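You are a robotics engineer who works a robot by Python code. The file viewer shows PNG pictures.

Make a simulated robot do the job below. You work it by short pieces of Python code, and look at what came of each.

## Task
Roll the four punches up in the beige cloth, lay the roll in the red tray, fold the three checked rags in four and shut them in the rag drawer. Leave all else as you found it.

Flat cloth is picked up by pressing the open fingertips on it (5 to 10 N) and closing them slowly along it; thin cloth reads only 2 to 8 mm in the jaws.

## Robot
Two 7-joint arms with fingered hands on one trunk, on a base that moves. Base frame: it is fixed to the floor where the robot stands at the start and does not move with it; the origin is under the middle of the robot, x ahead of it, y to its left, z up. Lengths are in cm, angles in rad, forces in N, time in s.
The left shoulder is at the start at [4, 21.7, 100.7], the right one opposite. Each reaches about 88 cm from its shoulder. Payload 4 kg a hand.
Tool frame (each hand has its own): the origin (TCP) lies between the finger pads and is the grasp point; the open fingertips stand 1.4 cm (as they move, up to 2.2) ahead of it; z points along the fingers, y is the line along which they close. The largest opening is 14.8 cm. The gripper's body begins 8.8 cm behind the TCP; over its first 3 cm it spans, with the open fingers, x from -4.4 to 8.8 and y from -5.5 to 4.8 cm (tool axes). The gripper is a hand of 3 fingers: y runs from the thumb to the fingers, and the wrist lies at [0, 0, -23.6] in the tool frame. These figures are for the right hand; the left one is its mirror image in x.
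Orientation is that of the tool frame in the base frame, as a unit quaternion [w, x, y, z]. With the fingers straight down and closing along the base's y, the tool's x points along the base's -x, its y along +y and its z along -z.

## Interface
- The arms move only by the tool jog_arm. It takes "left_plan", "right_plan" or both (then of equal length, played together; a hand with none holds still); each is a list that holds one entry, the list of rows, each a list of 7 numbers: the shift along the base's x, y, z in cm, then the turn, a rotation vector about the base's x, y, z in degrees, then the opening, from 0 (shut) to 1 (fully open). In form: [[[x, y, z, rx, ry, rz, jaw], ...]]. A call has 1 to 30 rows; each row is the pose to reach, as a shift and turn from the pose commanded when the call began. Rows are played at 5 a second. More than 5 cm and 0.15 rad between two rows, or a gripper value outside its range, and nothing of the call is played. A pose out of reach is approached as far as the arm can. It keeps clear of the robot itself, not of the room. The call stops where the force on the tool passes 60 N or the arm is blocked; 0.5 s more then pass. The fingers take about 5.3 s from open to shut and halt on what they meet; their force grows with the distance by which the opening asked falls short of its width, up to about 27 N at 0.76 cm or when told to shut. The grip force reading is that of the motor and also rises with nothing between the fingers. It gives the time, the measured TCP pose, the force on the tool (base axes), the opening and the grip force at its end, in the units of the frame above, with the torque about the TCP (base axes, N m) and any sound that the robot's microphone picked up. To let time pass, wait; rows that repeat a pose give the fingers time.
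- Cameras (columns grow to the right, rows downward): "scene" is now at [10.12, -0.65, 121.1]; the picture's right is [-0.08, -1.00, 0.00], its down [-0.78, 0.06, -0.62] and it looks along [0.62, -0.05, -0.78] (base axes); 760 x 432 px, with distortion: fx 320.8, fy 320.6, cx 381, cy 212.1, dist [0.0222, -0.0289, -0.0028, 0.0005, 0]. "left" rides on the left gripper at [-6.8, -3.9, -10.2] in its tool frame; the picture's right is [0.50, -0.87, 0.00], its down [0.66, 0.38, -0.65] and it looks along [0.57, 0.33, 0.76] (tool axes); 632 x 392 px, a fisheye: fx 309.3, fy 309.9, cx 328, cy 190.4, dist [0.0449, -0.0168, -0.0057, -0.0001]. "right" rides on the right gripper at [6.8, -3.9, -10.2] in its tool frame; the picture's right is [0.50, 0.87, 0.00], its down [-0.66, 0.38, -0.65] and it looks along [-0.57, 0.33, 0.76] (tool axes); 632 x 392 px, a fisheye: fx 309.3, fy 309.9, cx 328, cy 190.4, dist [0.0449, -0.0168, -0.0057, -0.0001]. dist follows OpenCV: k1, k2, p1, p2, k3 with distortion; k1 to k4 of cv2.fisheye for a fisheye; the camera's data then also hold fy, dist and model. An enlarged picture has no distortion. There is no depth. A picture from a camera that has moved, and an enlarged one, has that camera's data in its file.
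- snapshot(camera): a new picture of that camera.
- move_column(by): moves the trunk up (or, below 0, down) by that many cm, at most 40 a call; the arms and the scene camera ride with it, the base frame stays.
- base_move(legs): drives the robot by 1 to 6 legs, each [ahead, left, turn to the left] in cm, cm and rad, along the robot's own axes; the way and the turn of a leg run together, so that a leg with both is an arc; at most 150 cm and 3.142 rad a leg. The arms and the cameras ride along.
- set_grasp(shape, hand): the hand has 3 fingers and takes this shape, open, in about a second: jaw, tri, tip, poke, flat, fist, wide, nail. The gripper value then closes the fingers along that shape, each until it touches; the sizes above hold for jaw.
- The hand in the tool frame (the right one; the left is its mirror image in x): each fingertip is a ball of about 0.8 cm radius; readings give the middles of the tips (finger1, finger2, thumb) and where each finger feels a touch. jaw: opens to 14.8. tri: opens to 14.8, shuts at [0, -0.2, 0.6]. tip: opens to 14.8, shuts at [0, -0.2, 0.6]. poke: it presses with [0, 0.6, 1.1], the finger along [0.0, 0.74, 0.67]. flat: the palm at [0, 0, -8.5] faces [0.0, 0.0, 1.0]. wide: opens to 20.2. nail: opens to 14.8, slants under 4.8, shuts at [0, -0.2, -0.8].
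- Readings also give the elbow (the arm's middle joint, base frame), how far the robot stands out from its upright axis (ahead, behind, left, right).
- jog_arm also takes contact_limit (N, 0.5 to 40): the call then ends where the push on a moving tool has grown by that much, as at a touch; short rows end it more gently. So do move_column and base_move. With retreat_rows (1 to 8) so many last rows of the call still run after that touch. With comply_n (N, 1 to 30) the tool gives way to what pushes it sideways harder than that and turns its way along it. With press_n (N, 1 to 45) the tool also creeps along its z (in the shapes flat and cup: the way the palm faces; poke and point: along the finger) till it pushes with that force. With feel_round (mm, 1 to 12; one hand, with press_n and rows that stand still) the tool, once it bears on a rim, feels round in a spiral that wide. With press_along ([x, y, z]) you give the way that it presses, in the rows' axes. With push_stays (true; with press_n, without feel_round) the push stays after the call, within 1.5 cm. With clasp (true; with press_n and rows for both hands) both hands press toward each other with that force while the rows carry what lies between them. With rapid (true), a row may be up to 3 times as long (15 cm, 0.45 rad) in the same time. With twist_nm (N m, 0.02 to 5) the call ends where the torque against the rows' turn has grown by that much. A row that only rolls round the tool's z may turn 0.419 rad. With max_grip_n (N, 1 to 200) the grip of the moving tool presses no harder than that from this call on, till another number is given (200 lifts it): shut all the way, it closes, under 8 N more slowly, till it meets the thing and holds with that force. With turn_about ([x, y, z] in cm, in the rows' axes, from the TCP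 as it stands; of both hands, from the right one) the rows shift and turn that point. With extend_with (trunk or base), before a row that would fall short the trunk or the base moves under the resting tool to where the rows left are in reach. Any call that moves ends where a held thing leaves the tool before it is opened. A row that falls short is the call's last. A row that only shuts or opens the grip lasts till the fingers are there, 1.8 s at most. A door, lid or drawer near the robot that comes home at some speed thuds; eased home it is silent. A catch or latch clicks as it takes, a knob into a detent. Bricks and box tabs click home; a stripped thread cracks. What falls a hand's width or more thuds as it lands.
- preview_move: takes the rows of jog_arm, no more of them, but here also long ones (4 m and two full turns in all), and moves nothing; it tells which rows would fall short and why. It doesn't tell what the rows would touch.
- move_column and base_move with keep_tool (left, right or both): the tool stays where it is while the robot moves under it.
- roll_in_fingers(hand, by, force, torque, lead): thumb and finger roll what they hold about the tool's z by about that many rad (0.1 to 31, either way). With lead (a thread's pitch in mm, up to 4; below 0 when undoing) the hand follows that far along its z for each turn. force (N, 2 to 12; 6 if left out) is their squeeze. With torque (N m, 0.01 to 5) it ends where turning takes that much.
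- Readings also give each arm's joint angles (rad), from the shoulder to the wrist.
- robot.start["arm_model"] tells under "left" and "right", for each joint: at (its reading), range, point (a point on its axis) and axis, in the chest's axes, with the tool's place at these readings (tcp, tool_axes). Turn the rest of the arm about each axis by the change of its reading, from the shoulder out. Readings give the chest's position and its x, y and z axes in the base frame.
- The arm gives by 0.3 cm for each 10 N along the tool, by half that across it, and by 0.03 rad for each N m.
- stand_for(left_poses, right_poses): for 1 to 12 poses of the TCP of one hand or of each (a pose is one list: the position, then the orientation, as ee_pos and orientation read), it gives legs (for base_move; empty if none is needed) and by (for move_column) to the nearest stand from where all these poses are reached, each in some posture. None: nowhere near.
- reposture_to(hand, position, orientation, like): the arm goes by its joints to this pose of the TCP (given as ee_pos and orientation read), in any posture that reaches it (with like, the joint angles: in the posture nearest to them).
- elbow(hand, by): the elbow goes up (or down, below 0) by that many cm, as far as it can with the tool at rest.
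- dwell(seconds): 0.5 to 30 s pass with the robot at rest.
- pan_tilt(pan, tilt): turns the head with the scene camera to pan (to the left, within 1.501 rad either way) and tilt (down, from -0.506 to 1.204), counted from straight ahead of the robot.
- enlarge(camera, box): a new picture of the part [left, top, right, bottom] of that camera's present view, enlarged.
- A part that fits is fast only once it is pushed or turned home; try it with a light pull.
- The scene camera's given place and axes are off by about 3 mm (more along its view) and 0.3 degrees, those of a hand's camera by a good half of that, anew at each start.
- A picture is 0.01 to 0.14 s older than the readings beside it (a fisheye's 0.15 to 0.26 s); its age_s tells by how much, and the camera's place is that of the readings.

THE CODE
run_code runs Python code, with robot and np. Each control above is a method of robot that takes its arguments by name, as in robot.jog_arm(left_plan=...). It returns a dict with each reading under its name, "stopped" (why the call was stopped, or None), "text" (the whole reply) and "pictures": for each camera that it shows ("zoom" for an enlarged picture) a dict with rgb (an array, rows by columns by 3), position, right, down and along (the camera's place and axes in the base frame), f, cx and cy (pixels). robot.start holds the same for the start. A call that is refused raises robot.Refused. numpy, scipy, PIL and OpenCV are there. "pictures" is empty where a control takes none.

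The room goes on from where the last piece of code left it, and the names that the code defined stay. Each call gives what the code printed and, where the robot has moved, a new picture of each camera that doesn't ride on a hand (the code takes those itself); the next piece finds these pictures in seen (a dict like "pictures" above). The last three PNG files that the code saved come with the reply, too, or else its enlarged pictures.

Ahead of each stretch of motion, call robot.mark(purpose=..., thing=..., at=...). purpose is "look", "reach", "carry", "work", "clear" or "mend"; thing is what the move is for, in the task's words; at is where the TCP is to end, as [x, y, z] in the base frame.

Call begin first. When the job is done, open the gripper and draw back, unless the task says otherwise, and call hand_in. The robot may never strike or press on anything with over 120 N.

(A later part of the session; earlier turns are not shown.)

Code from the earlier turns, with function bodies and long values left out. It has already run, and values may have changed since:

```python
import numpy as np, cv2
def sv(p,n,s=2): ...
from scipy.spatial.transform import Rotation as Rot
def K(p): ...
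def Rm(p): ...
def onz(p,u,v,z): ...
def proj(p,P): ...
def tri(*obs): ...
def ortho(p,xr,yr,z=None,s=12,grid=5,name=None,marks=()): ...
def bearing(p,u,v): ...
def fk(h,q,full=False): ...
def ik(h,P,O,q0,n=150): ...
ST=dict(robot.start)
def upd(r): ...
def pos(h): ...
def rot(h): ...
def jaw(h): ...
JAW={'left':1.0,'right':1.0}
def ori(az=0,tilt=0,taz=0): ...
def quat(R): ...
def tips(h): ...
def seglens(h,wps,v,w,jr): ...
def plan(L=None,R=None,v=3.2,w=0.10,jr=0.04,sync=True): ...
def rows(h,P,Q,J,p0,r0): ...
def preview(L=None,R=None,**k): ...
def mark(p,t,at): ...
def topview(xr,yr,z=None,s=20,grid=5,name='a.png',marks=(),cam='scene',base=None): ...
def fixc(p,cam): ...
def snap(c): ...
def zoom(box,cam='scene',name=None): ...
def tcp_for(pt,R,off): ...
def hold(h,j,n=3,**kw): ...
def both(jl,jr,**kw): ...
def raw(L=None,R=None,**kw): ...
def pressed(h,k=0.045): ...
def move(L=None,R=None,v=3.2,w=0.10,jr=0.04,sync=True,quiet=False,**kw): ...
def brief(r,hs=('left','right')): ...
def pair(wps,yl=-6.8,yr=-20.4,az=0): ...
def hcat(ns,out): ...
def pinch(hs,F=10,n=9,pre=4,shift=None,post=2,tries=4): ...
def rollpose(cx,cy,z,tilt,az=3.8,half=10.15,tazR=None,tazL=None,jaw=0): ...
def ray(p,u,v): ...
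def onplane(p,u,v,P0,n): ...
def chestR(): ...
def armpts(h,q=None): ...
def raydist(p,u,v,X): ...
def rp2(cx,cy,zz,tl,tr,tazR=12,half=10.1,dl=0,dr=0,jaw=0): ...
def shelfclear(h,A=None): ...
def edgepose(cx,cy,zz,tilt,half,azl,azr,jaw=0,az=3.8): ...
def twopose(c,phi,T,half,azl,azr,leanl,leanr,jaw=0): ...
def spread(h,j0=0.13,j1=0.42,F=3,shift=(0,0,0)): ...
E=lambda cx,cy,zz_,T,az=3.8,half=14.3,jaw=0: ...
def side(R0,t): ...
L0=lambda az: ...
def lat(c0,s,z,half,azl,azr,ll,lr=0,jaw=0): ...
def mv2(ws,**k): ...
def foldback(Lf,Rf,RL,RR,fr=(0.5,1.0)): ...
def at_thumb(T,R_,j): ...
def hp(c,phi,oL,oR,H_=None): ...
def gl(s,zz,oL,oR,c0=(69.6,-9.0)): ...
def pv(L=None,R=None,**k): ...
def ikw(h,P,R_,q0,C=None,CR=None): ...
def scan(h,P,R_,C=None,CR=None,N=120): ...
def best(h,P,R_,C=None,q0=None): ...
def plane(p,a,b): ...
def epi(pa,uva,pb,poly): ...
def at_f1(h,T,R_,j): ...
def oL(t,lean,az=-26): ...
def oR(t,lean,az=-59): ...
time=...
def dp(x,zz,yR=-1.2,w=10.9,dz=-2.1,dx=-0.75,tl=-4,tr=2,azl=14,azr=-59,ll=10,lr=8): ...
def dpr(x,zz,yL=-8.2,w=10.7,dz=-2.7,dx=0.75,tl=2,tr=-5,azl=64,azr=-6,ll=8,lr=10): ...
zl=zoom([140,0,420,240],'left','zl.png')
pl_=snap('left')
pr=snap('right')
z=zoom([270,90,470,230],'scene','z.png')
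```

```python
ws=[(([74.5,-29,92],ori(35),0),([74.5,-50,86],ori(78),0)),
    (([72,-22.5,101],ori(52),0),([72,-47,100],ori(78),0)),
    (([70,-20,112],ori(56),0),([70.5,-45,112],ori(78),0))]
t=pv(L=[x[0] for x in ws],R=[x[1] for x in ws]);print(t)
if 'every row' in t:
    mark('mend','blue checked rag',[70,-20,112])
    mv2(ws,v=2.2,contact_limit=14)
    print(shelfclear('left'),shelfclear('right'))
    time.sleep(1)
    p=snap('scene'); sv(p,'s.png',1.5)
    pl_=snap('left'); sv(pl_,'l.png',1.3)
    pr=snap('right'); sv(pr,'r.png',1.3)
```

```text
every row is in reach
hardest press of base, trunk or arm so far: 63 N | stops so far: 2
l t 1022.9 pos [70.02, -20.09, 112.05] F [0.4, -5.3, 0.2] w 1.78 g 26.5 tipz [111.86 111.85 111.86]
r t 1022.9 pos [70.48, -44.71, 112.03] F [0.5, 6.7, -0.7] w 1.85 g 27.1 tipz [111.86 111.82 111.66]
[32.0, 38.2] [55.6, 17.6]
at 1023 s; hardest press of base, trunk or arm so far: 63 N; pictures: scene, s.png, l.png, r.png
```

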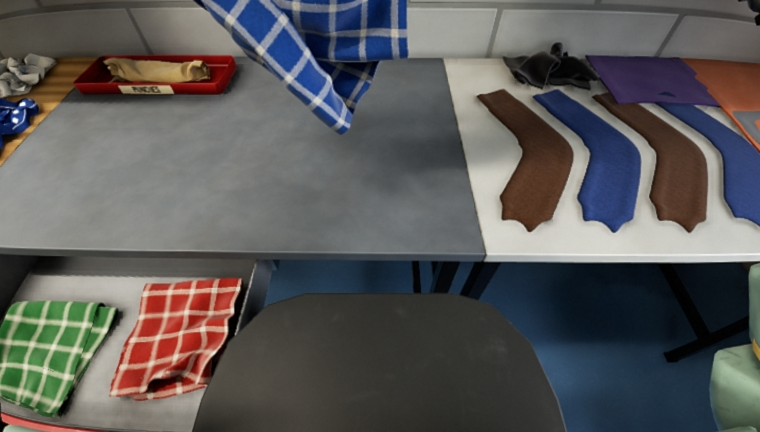

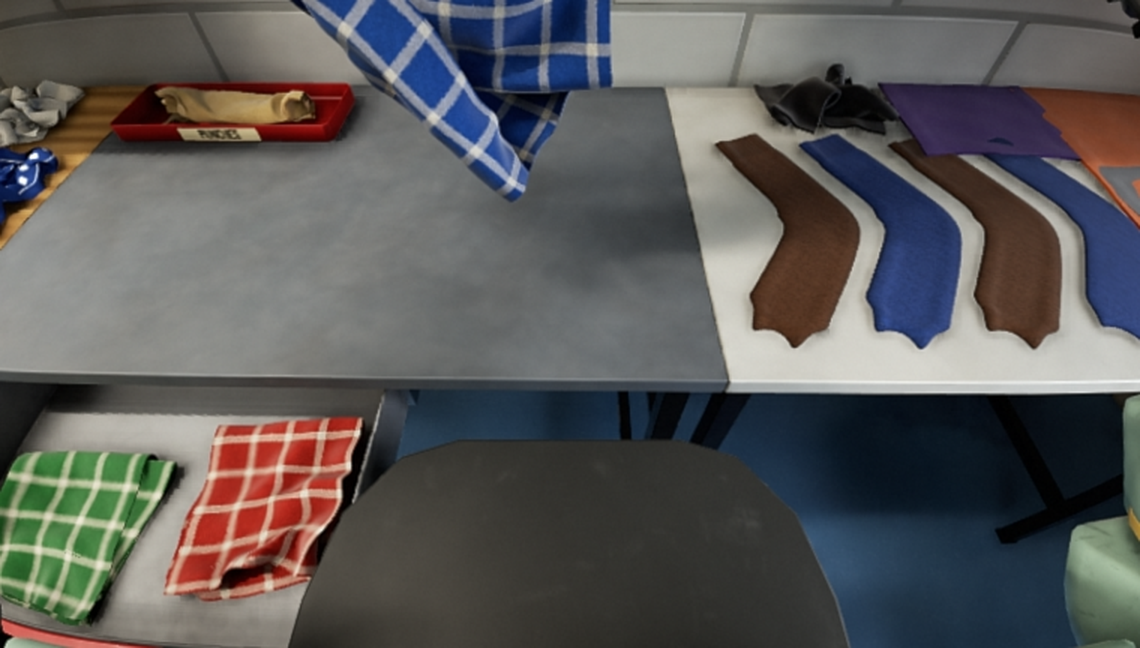

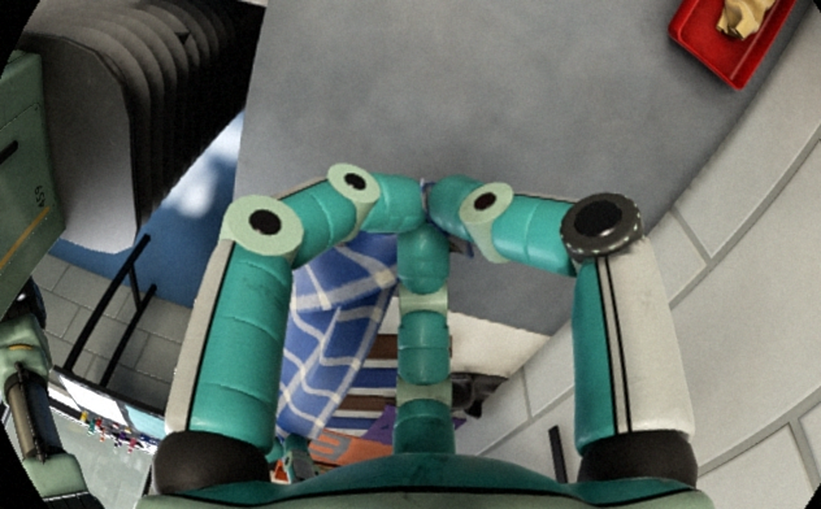

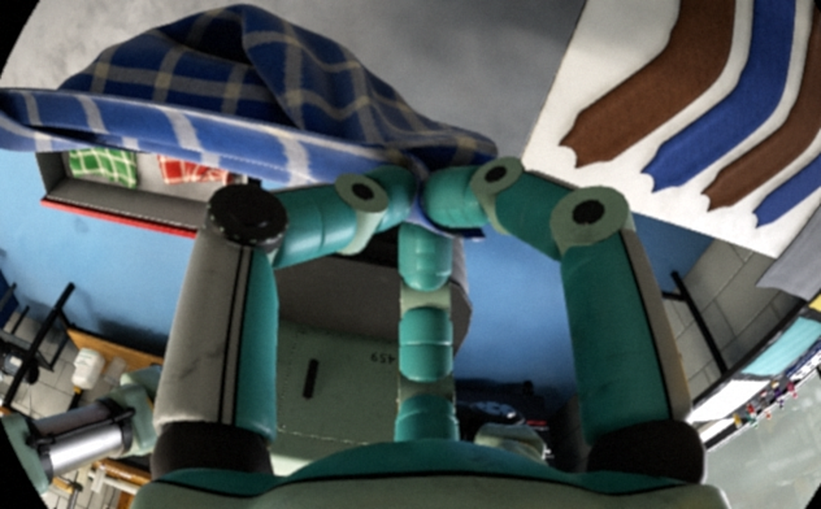

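```python
mark('look','blue checked rag',pos('right'))
upd(robot.pan_tilt(pan=0.2,tilt=0.5))
p=snap('scene')
uv=proj(p,[pos('left'),pos('right')]);print(uv)
z=zoom([uv[0,0]-50,uv[0,1]-40,uv[1,0]+70,uv[1,1]+190],'scene','z.png')
z2=zoom([uv[1,0]-60,uv[1,1]-35,uv[1,0]+50,uv[1,1]+45],'scene','z2.png')
zr=zoom([250,70,420,220],'right','zr.png')
```

```text
[[282.53770957 128.13262742]
 [461.29490459 141.46985505]]
at 1024 s; hardest press of base, trunk or arm so far: 63 N; pictures: scene, z.png, z2.png, zr.png
```

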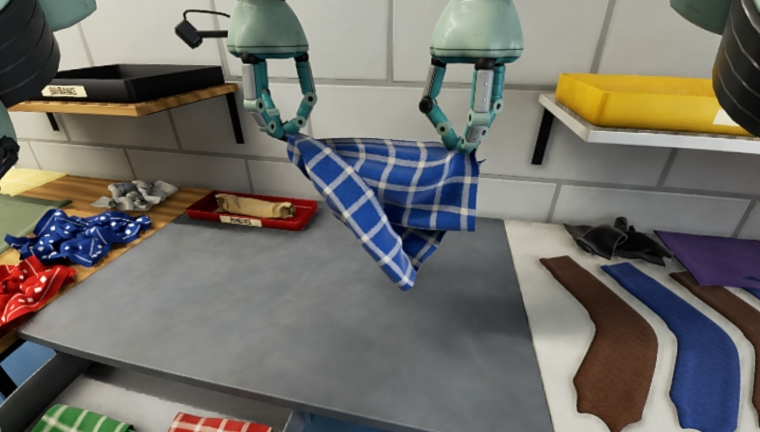

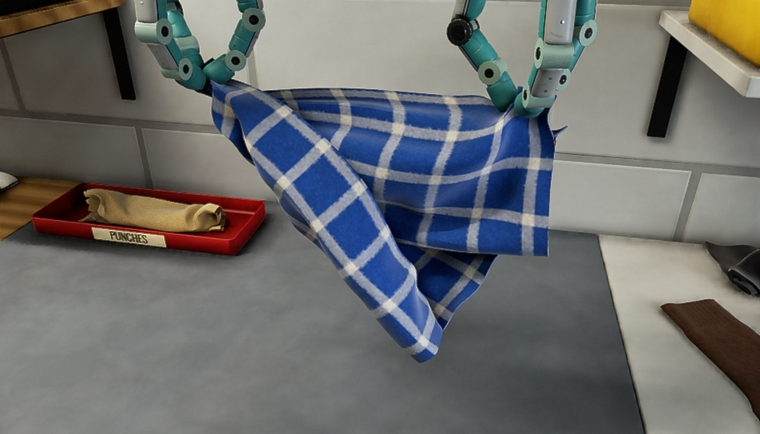

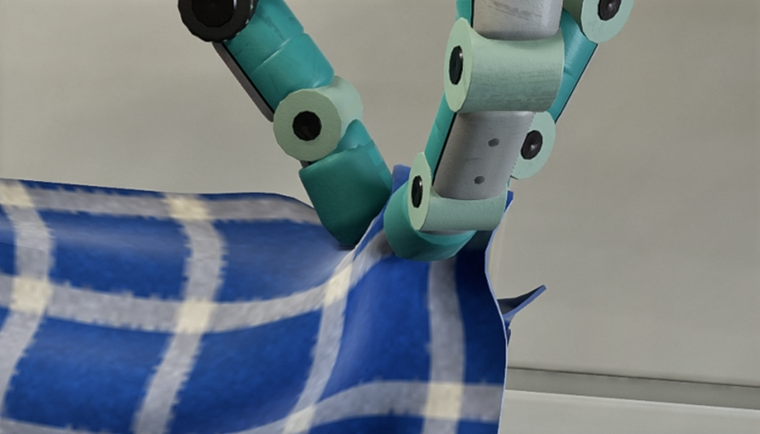

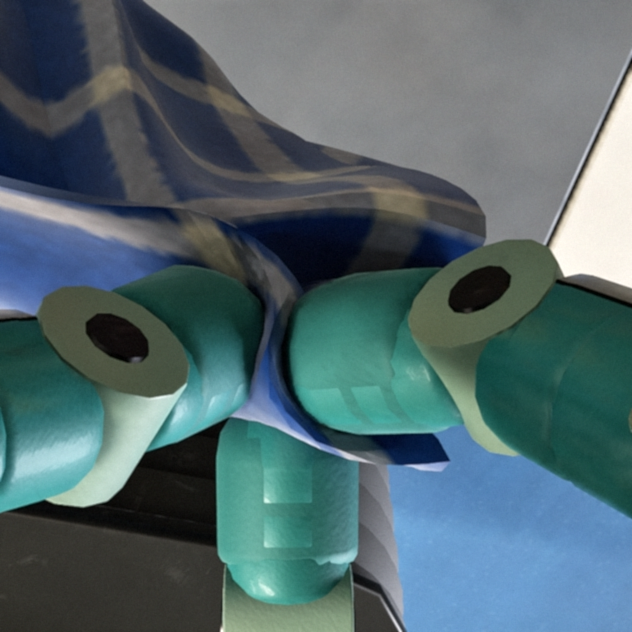

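```python
upd(robot.pan_tilt(pan=0.0,tilt=0.9))
ws=[(([63,-19.5,110.5],ori(56),0),([63.5,-43.3,110.5],ori(78),0)),
    (([63,-19.5,102],ori(56),0),([63.5,-43.3,101],ori(78),0)),
    (([64.5,-19.5,94],ori(56),0),([64.8,-43.3,91.8],ori(78),0)),
    (([70,-19.5,88],ori(56),0),([70.5,-43.3,85.5],ori(78),0)),
    (([75,-19.5,83],ori(56),0),([76,-43.3,80.5],ori(78,6,180),0))]
t=pv(L=[x[0] for x in ws],R=[x[1] for x in ws]);print(t)
if 'every row' in t:
    mark('mend','blue checked rag',[76,-43.3,80.5])
    mv2(ws,v=2.2)
    print(shelfclear('left'),shelfclear('right'))
    z=zoom([200,90,450,260],'scene','z.png')
    pr=snap('right'); sv(pr,'r.png',1.3)
```

```text
every row is in reach
hardest press of base, trunk or arm so far: 63 N | stops so far: 2
l t 1029.9 pos [74.96, -19.35, 82.94] F [-0.1, -2.1, -0.2] w 1.78 g 27.1 tipz [82.75 82.71 82.76]
r t 1029.9 pos [75.89, -43.44, 80.6] F [0.4, 4.1, 0.5] w 1.85 g 27.0 tipz [80.35 80.48 80.22]
[22.4, 35.8] [53.1, 7.4]
at 1030 s; hardest press of base, trunk or arm so far: 63 N; pictures: scene, z.png, r.png
```

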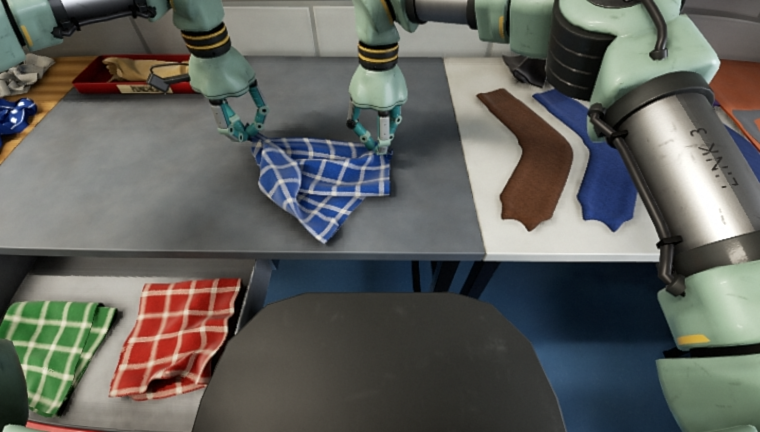

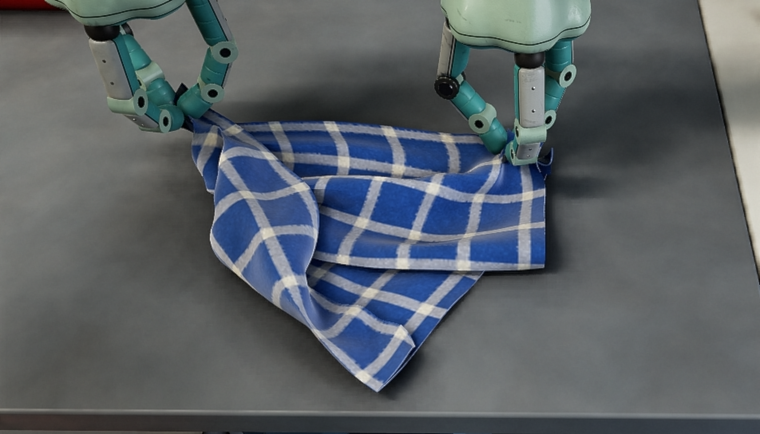

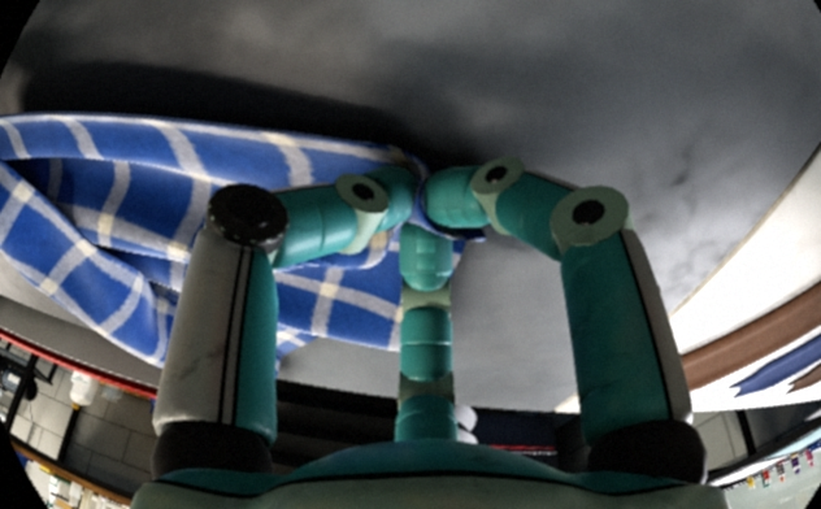

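```python
JAW['left']=0.12
Lw=[([75,-19.8,82.6],ori(56),0.26,4),([73,-24,88],ori(58),0.29),([65.8,-43.3,85],ori(62,7,4),0.29)]
Rw=[([76,-43.4,80.5],ori(78,6,180),0,4),([76,-43.4,80.5],ori(78,8,180),0),([76,-43.4,80.5],ori(78,10,180),0)]
t=pv(L=Lw,R=Rw);print(t)
if 'every row' in t:
    mark('reach','blue checked rag',[65.8,-43.3,85])
    move(L=Lw,R=Rw,v=2.6)
    print(shelfclear('right'))
    pl_=snap('left'); sv(pl_,'l.png',1.4)
    ortho(pl_,(54,80),(-54,-28),78.5,28,2,'lo.png',marks=[t[:2] for t in tips('left')])
```

```text
every row is in reach
hardest press of base, trunk or arm so far: 63 N | stops so far: 2
l t 1034.1 pos [65.83, -43.33, 84.99] F [0.4, 0.8, -0.2] w 4.18 g 0.0 tipz [84.03 84.48 84.58]
r t 1034.1 pos [76.14, -43.61, 80.36] F [1.0, 1.5, 0.3] w 1.85 g 27.4 tipz [80.06 80.46 80.08]
[53.4, 7.0]
at 1034 s; hardest press of base, trunk or arm so far: 63 N; pictures: scene, l.png, lo.png
```

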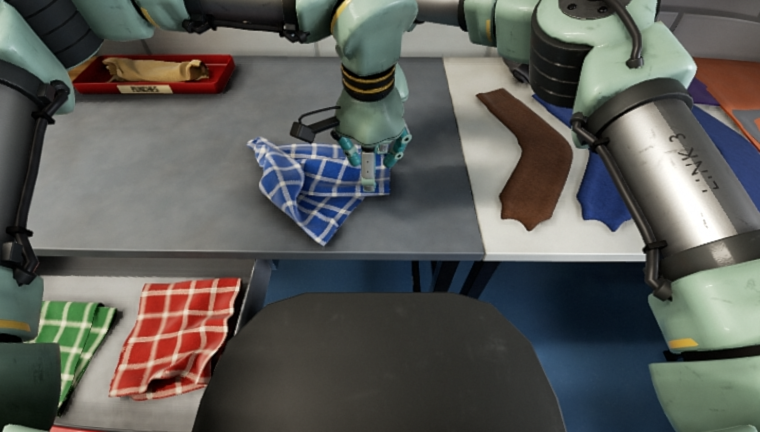

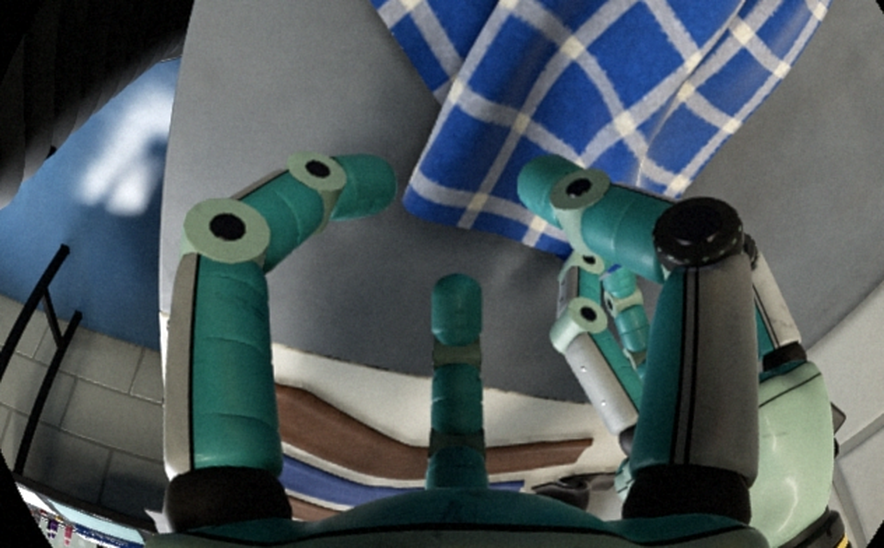

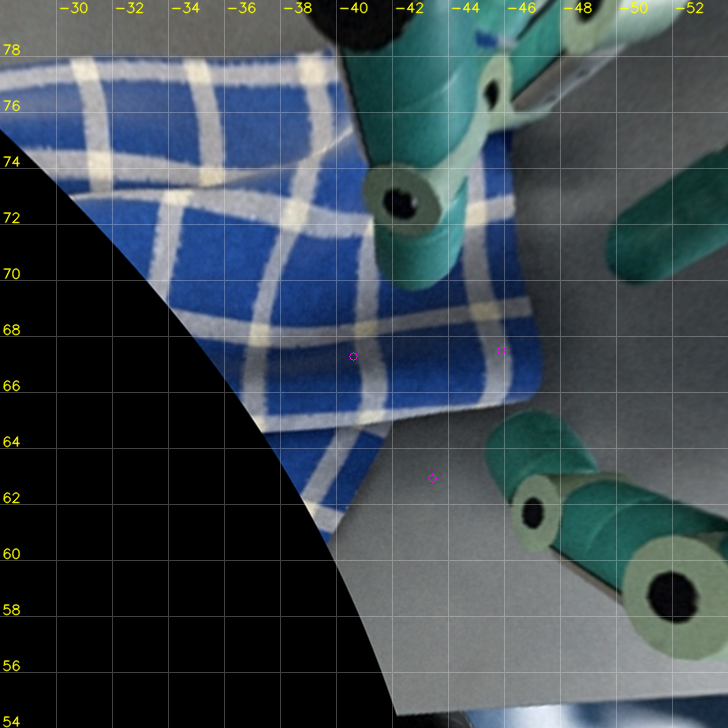

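```python
z=zoom([340,150,430,215],'scene','z.png')
X,e=tri((pl_,405/1.4,207/1.4),(z,545/760*250*0+ (389.3-340)/90*z['rgb'].shape[1]*0+proj(z,[[64.7,-46.3,79]])[0,0],proj(z,[[64.7,-46.3,79]])[0,1]));print(X,e)
print([onz(pl_,405/1.4,207/1.4,zz).round(1) for zz in(78.5,79,79.5)])
ortho(z,(58,74),(-52,-36),78.9,36,2,'o.png')
```

```text
[ 65.52 -46.54  78.73] [0.52, 0.52]
[array([ 66. , -47.1,  78.5]), array([ 65.9, -46.8,  79. ]), array([ 65.7, -46.5,  79.5])]
at 1034 s; hardest press of base, trunk or arm so far: 63 N; pictures: z.png, o.png
```

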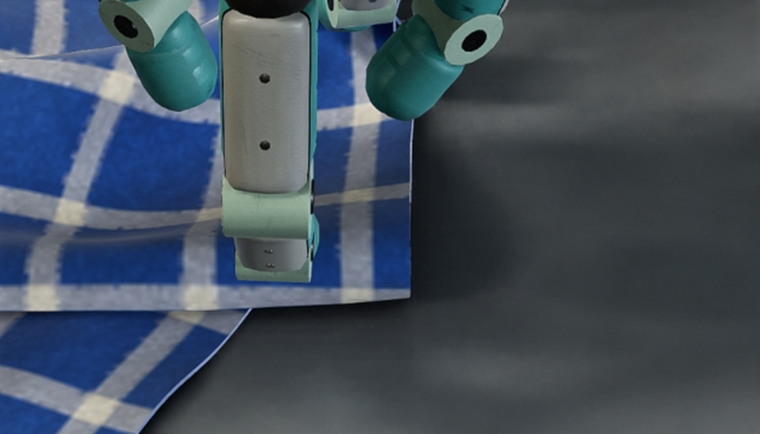

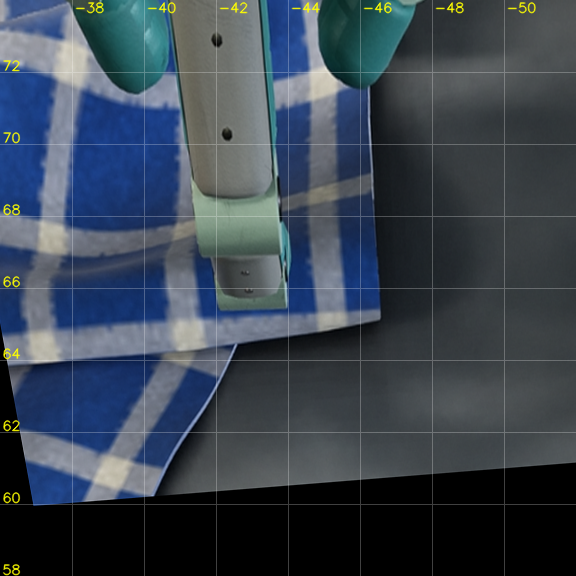

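```python
Lw=[([66.35,-43.65,79.9],ori(66,1.5,4),0.29)]
t=pv(L=Lw);print(t)
if 'every row' in t:
    mark('reach','blue checked rag',[66.35,-43.65,79.9])
    move(L=Lw,v=1.8,quiet=True)
    pl_=snap('left'); sv(pl_,'l0.png',1.3)
    pinch(['left'],n=11)
    pl_=snap('left'); sv(pl_,'l1.png',1.3)
    z=zoom([230,110,450,260],'scene','z.png')
```

```text
every row is in reach
hardest press of base, trunk or arm so far: 63 N | stops so far: 2
l t 1040.9 pos [66.53, -43.72, 79.41] F [2.2, 2.3, 10.1] w 2.11 g 27.0 tipz [79.29 79.17 79.26]
left [[-0.69, 0.4, 0.09], [0.89, 0.54, 0.26], [0.04, -1.16, 0.17]]
at 1041 s; hardest press of base, trunk or arm so far: 63 N; pictures: scene, l0.png, l1.png, z.png
```

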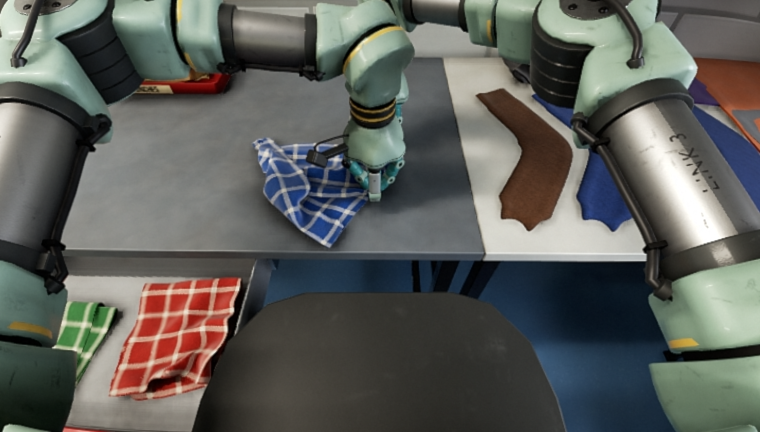

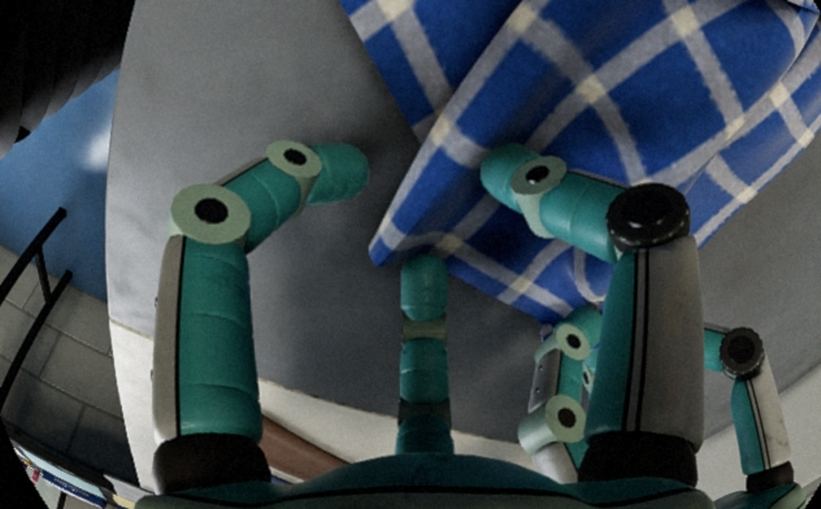

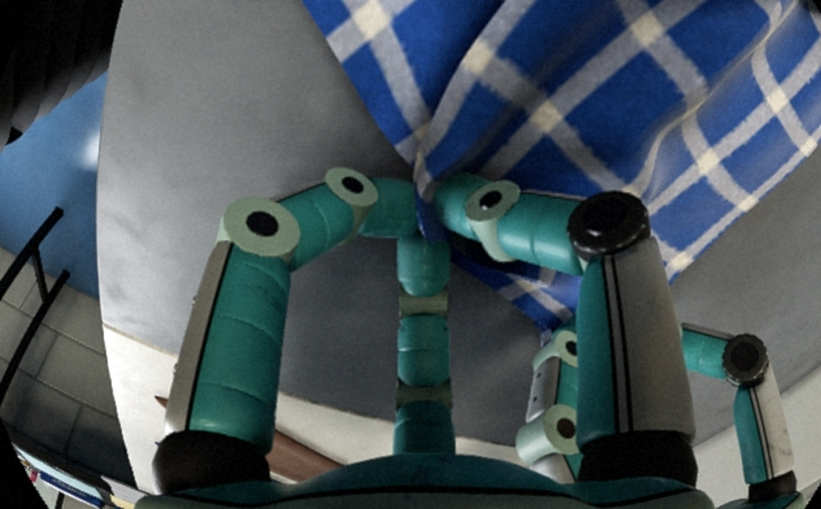

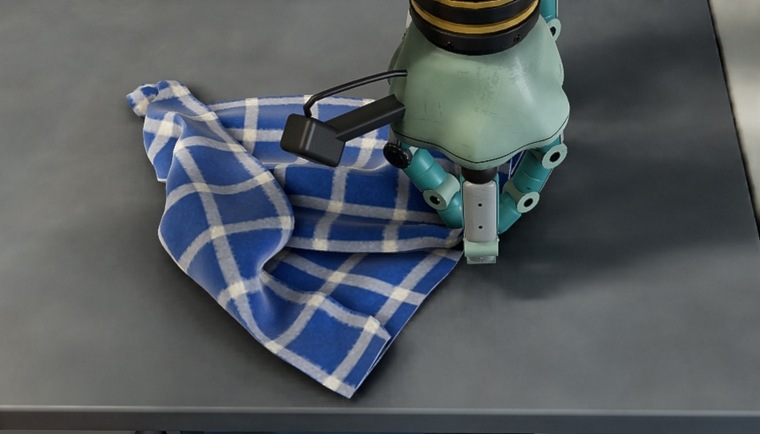

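```python
def rp(c,phi,half,azl,azr,ll,lr,dz=0,tl=0,tr=0):
    "phi: azimuth right->left hand; az relative to phi-94; leans apart"
    u=np.array([np.cos(np.radians(phi)),np.sin(np.radians(phi)),0]);c=np.array(c,float);Z=Rot.from_euler('z',phi-94,degrees=True)
    return (c+half*u+[0,0,dz/2],Z*oL(tl,ll,azl),0),(c-half*u-[0,0,dz/2],Z*oR(tr,lr,azr),0)
ws=[rp([70,-42.5,87],180,5.0,-20,-8,6,10),rp([67.5,-40,99],160,5.1,-10,-8,9,10),rp([66,-39,108],128,5.2,0,-8,10,10),rp([65,-39,113],94,5.3,10,-8,10,10)]
t=pv(L=[x[0] for x in ws],R=[x[1] for x in ws]);print(t)
if 'every row' in t:
    mark('work','blue checked rag',[65,-39,113])
    mv2(ws,v=2.2,w=0.09)
    time.sleep(1.5)
    p=snap('scene'); sv(p,'s.png',1.5)
    pl_=snap('left'); sv(pl_,'l.png',1.3)
    pr=snap('right'); sv(pr,'r.png',1.3)
```

```text
every row is in reach
hardest press of base, trunk or arm so far: 63 N | stops so far: 2
l t 1046.1 pos [64.48, -33.86, 112.96] F [0.6, -4.4, -0.7] w 1.76 g 27.1 tipz [112.77 112.83 112.59]
r t 1046.1 pos [65.45, -44.12, 112.97] F [0.3, 5.8, -0.5] w 1.74 g 26.9 tipz [112.67 113.07 112.7 ]
at 1047 s; hardest press of base, trunk or arm so far: 63 N; pictures: scene, s.png, l.png, r.png
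```

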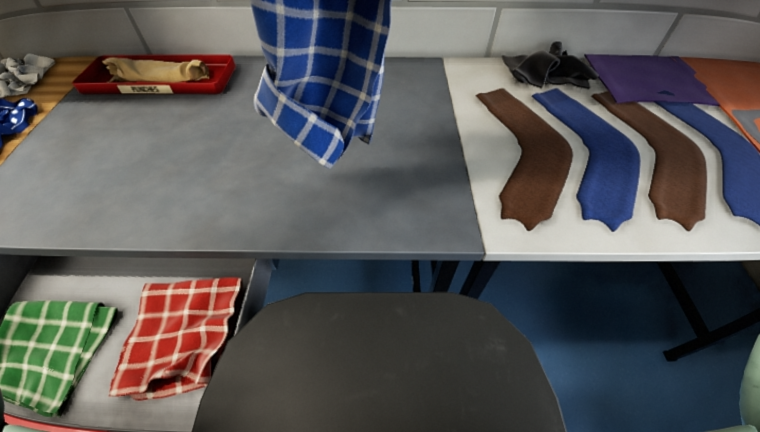

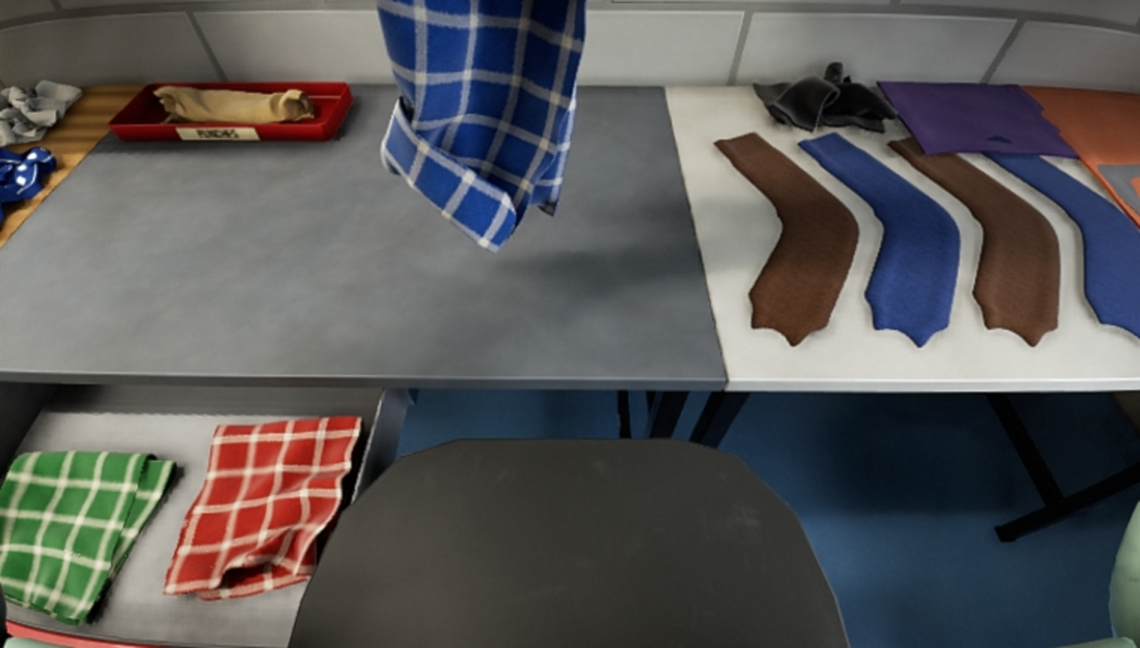

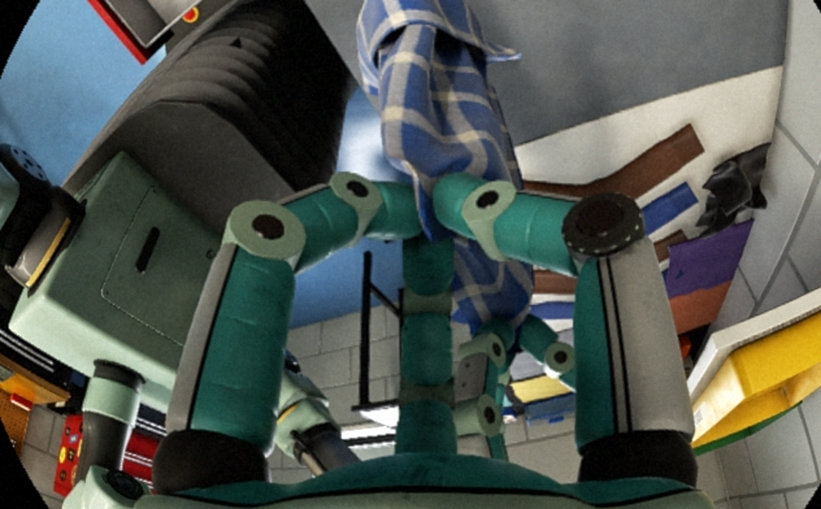

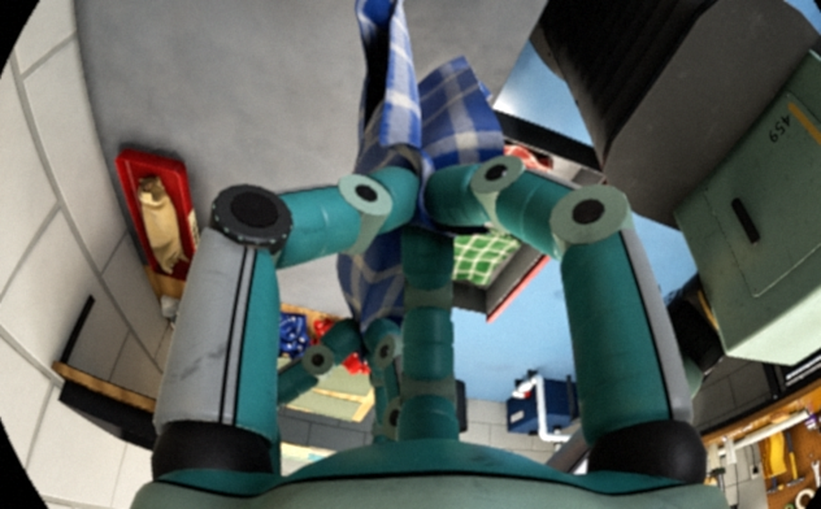

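```python
z=zoom([225,0,425,180],'scene','z.png')
zl=zoom([255,0,425,160],'left','zl.png')
zr=zoom([250,0,410,150],'right','zr.png')
```

```text
at 1047 s; hardest press of base, trunk or arm so far: 63 N; pictures: z.png, zl.png, zr.png
```

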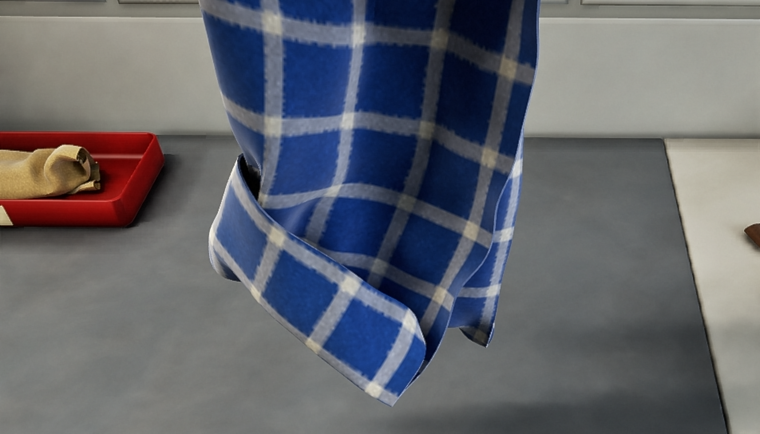

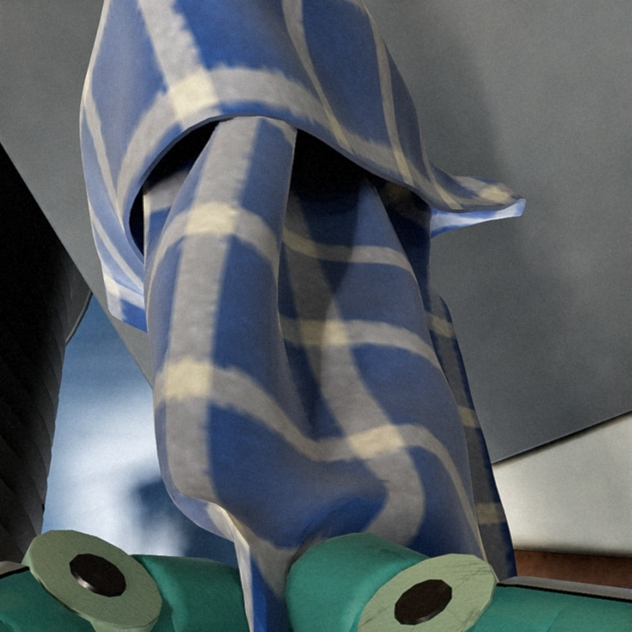

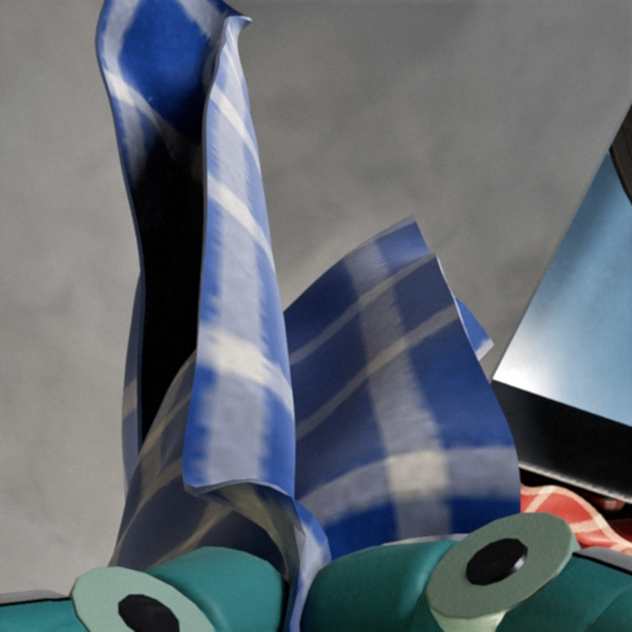

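```python
mark('mend','blue checked rag',pos('left'))
seq=[(0,2),(-3,5),(3,-2),(-3,5),(3,-2),(-3,5),(1,0),(0,1),(0,1)]
r=raw(L=[[a,-0.2,b,0,0,0,0] for a,b in seq],R=[[a,0.2,b,0,0,0,0] for a,b in seq],rapid=True)
time.sleep(2)
z=zoom([225,0,425,180],'scene','z.png')
zl=zoom([255,0,425,160],'left','zl.png')
```

```text
hardest press of base, trunk or arm so far: 63 N | stops so far: 2
l t 1049.0 pos [64.34, -33.9, 114.04] F [0.3, -2.7, -0.6] w 1.76 g 26.8 tipz [113.85 113.93 113.68]
r t 1049.0 pos [65.21, -43.99, 114.13] F [0.3, 4.2, -0.8] w 1.74 g 26.9 tipz [113.83 114.23 113.87]
at 1051 s; hardest press of base, trunk or arm so far: 63 N; pictures: scene, z.png, zl.png
```

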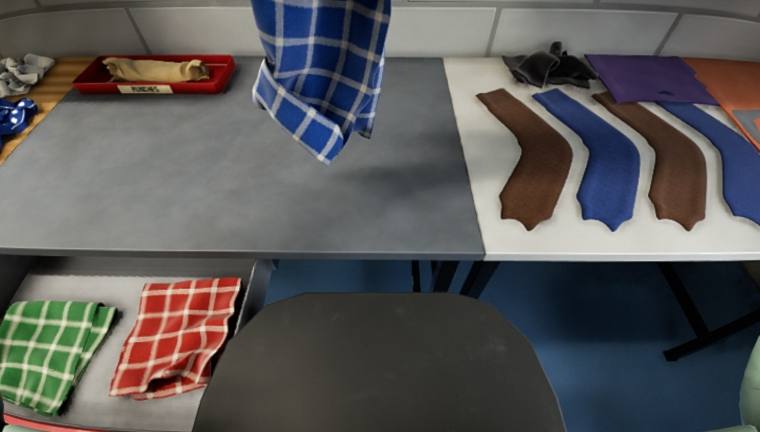

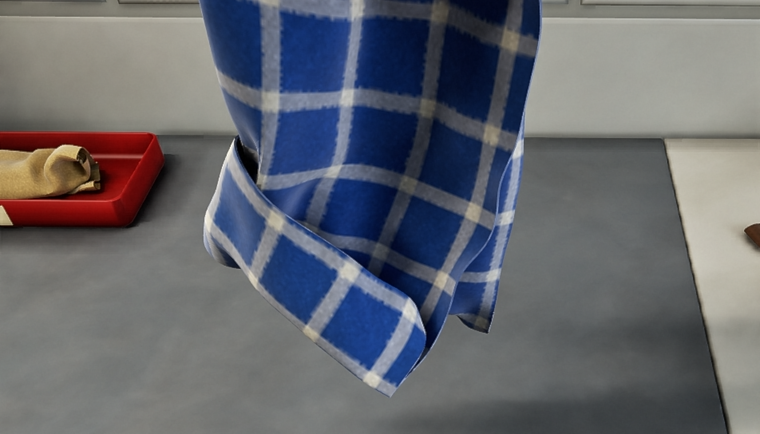

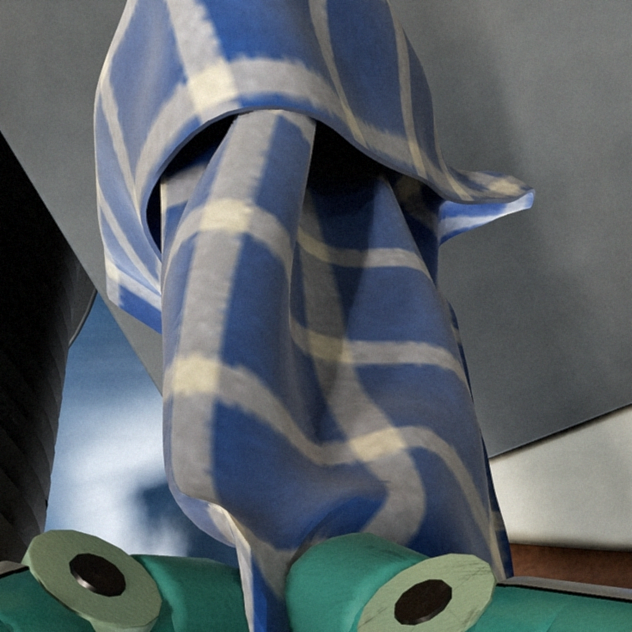

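```python
ws=[rp([75,-36.5,112],94,5.0,10,-8,10,10,tl=14,tr=14),rp([85,-34.5,107.5],94,5.0,10,-8,10,10,tl=26,tr=26),rp([82,-34.5,103],94,5.0,8,-8,10,10,tl=21,tr=21),
    rp([70,-35.2,91],94,5.0,-5,-8,10,10,tl=8,tr=8),rp([61,-35.8,82.5],94,5.0,-15,-8,8,10),rp([58,-36,80.2],94,5.0,-20,-8,5,12)]
t=pv(L=[x[0] for x in ws],R=[x[1] for x in ws]);print(t)
if 'every row' in t:
    mark('mend','blue checked rag',[58,-31,80.2])
    mv2(ws,v=2.4,w=0.09)
    p=snap('scene'); sv(p,'s.png',1.5)
    pl_=snap('left'); sv(pl_,'l.png',1.3)
    pr=snap('right'); sv(pr,'r.png',1.3)
```

```text
every row is in reach
hardest press of base, trunk or arm so far: 63 N | stops so far: 2
l t 1058.5 pos [57.89, -31.03, 80.14] F [1.3, -2.3, 0.3] w 1.74 g 27.3 tipz [79.96 79.85 79.9 ]
r t 1058.5 pos [58.47, -41.01, 80.11] F [0.9, 3.8, 0.2] w 1.74 g 27.4 tipz [79.78 80.24 79.84]
at 1059 s; hardest press of base, trunk or arm so far: 63 N; pictures: scene, s.png, l.png, r.png
```

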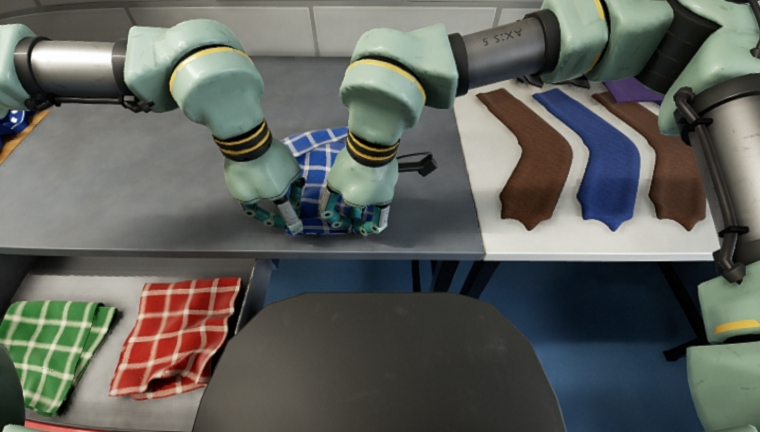

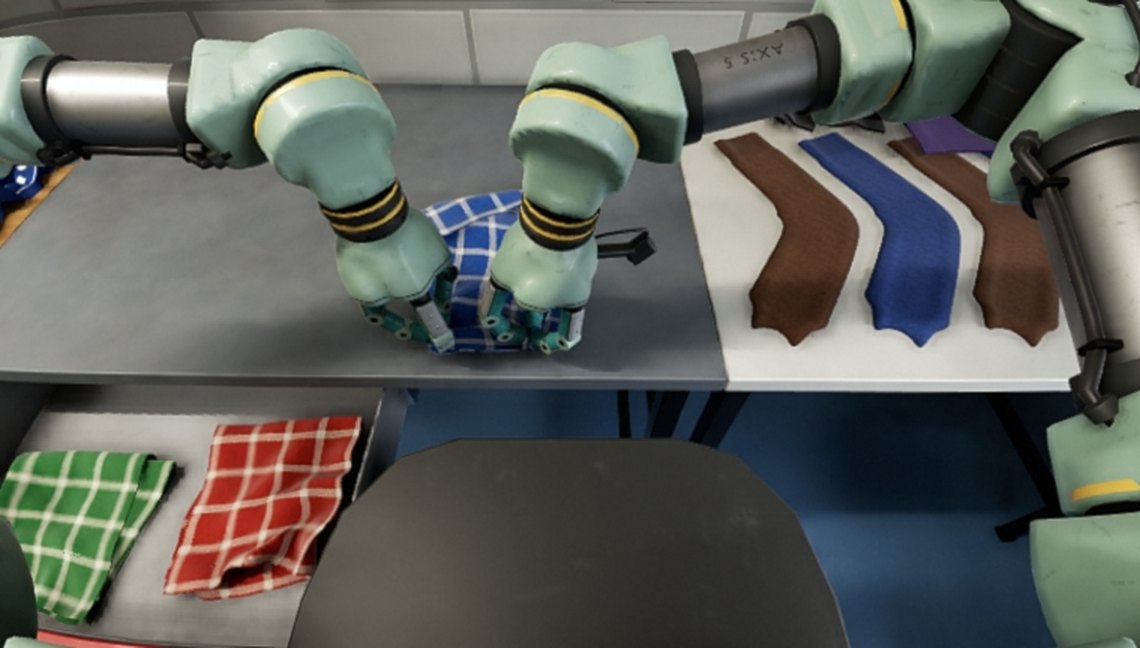

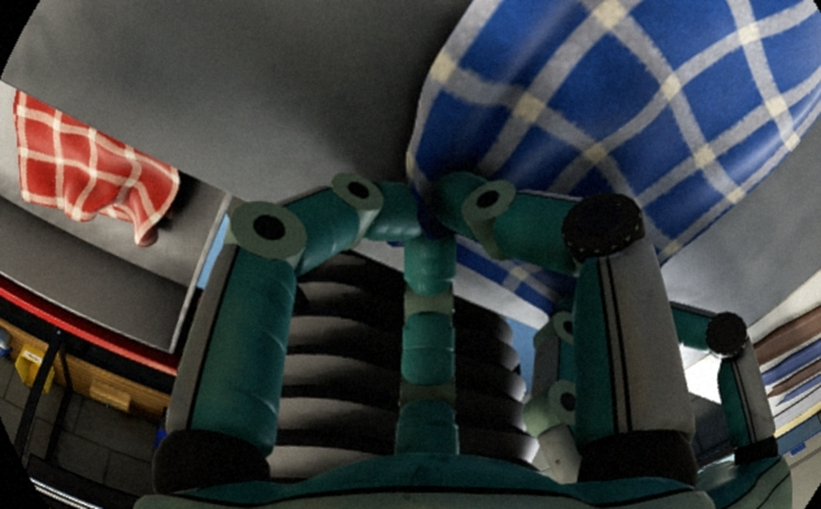

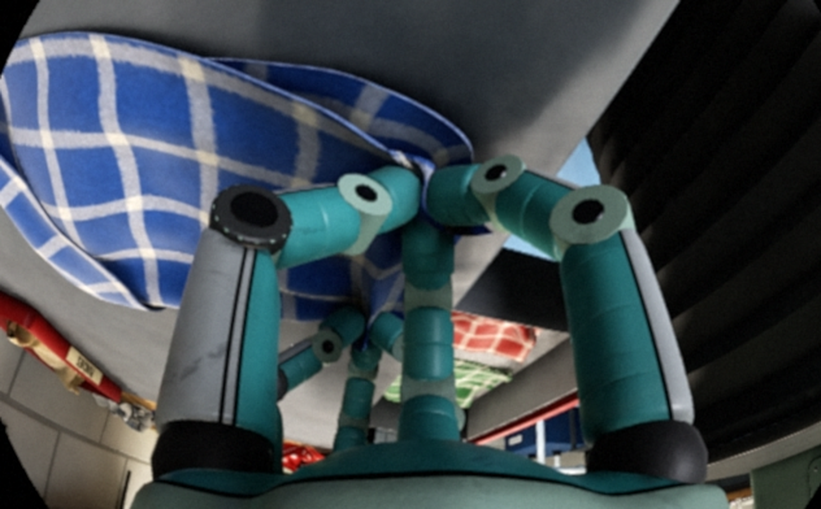

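```python
z0=zoom([270,115,370,175],'scene','z0.png')
mark('mend','blue checked rag',[71,-30,85])
move(L=[([57.85,-31.1,79.8],oL(0,1,-20),0)],v=1.0,quiet=True)
spread('left',j1=0.33,shift=(-0.2,0.2,0))
move(L=[([59,-30,84.5],oL(2,4,-15),0.3),([68,-26.5,85],oL(15,8,4),0.2)],v=2.4)
pl_=snap('left'); sv(pl_,'l.png',1.3)
z=zoom([255,110,405,245],'scene','z.png')
```

```text
hardest press of base, trunk or arm so far: 63 N | stops so far: 2
l t 1062.4 pos [57.53, -30.82, 79.6] F [0.1, 0.3, 1.1] w 4.73 g 5.1 tipz [79.14 79.09 79.08]
hardest press of base, trunk or arm so far: 63 N | stops so far: 2
l t 1065.2 pos [68.03, -26.57, 85.02] F [-0.1, 0.2, -1.7] w 2.97 g 0.1 tipz [84.06 84.4  85.08]
at 1065 s; hardest press of base, trunk or arm so far: 63 N; pictures: scene, z0.png, l.png, z.png
```

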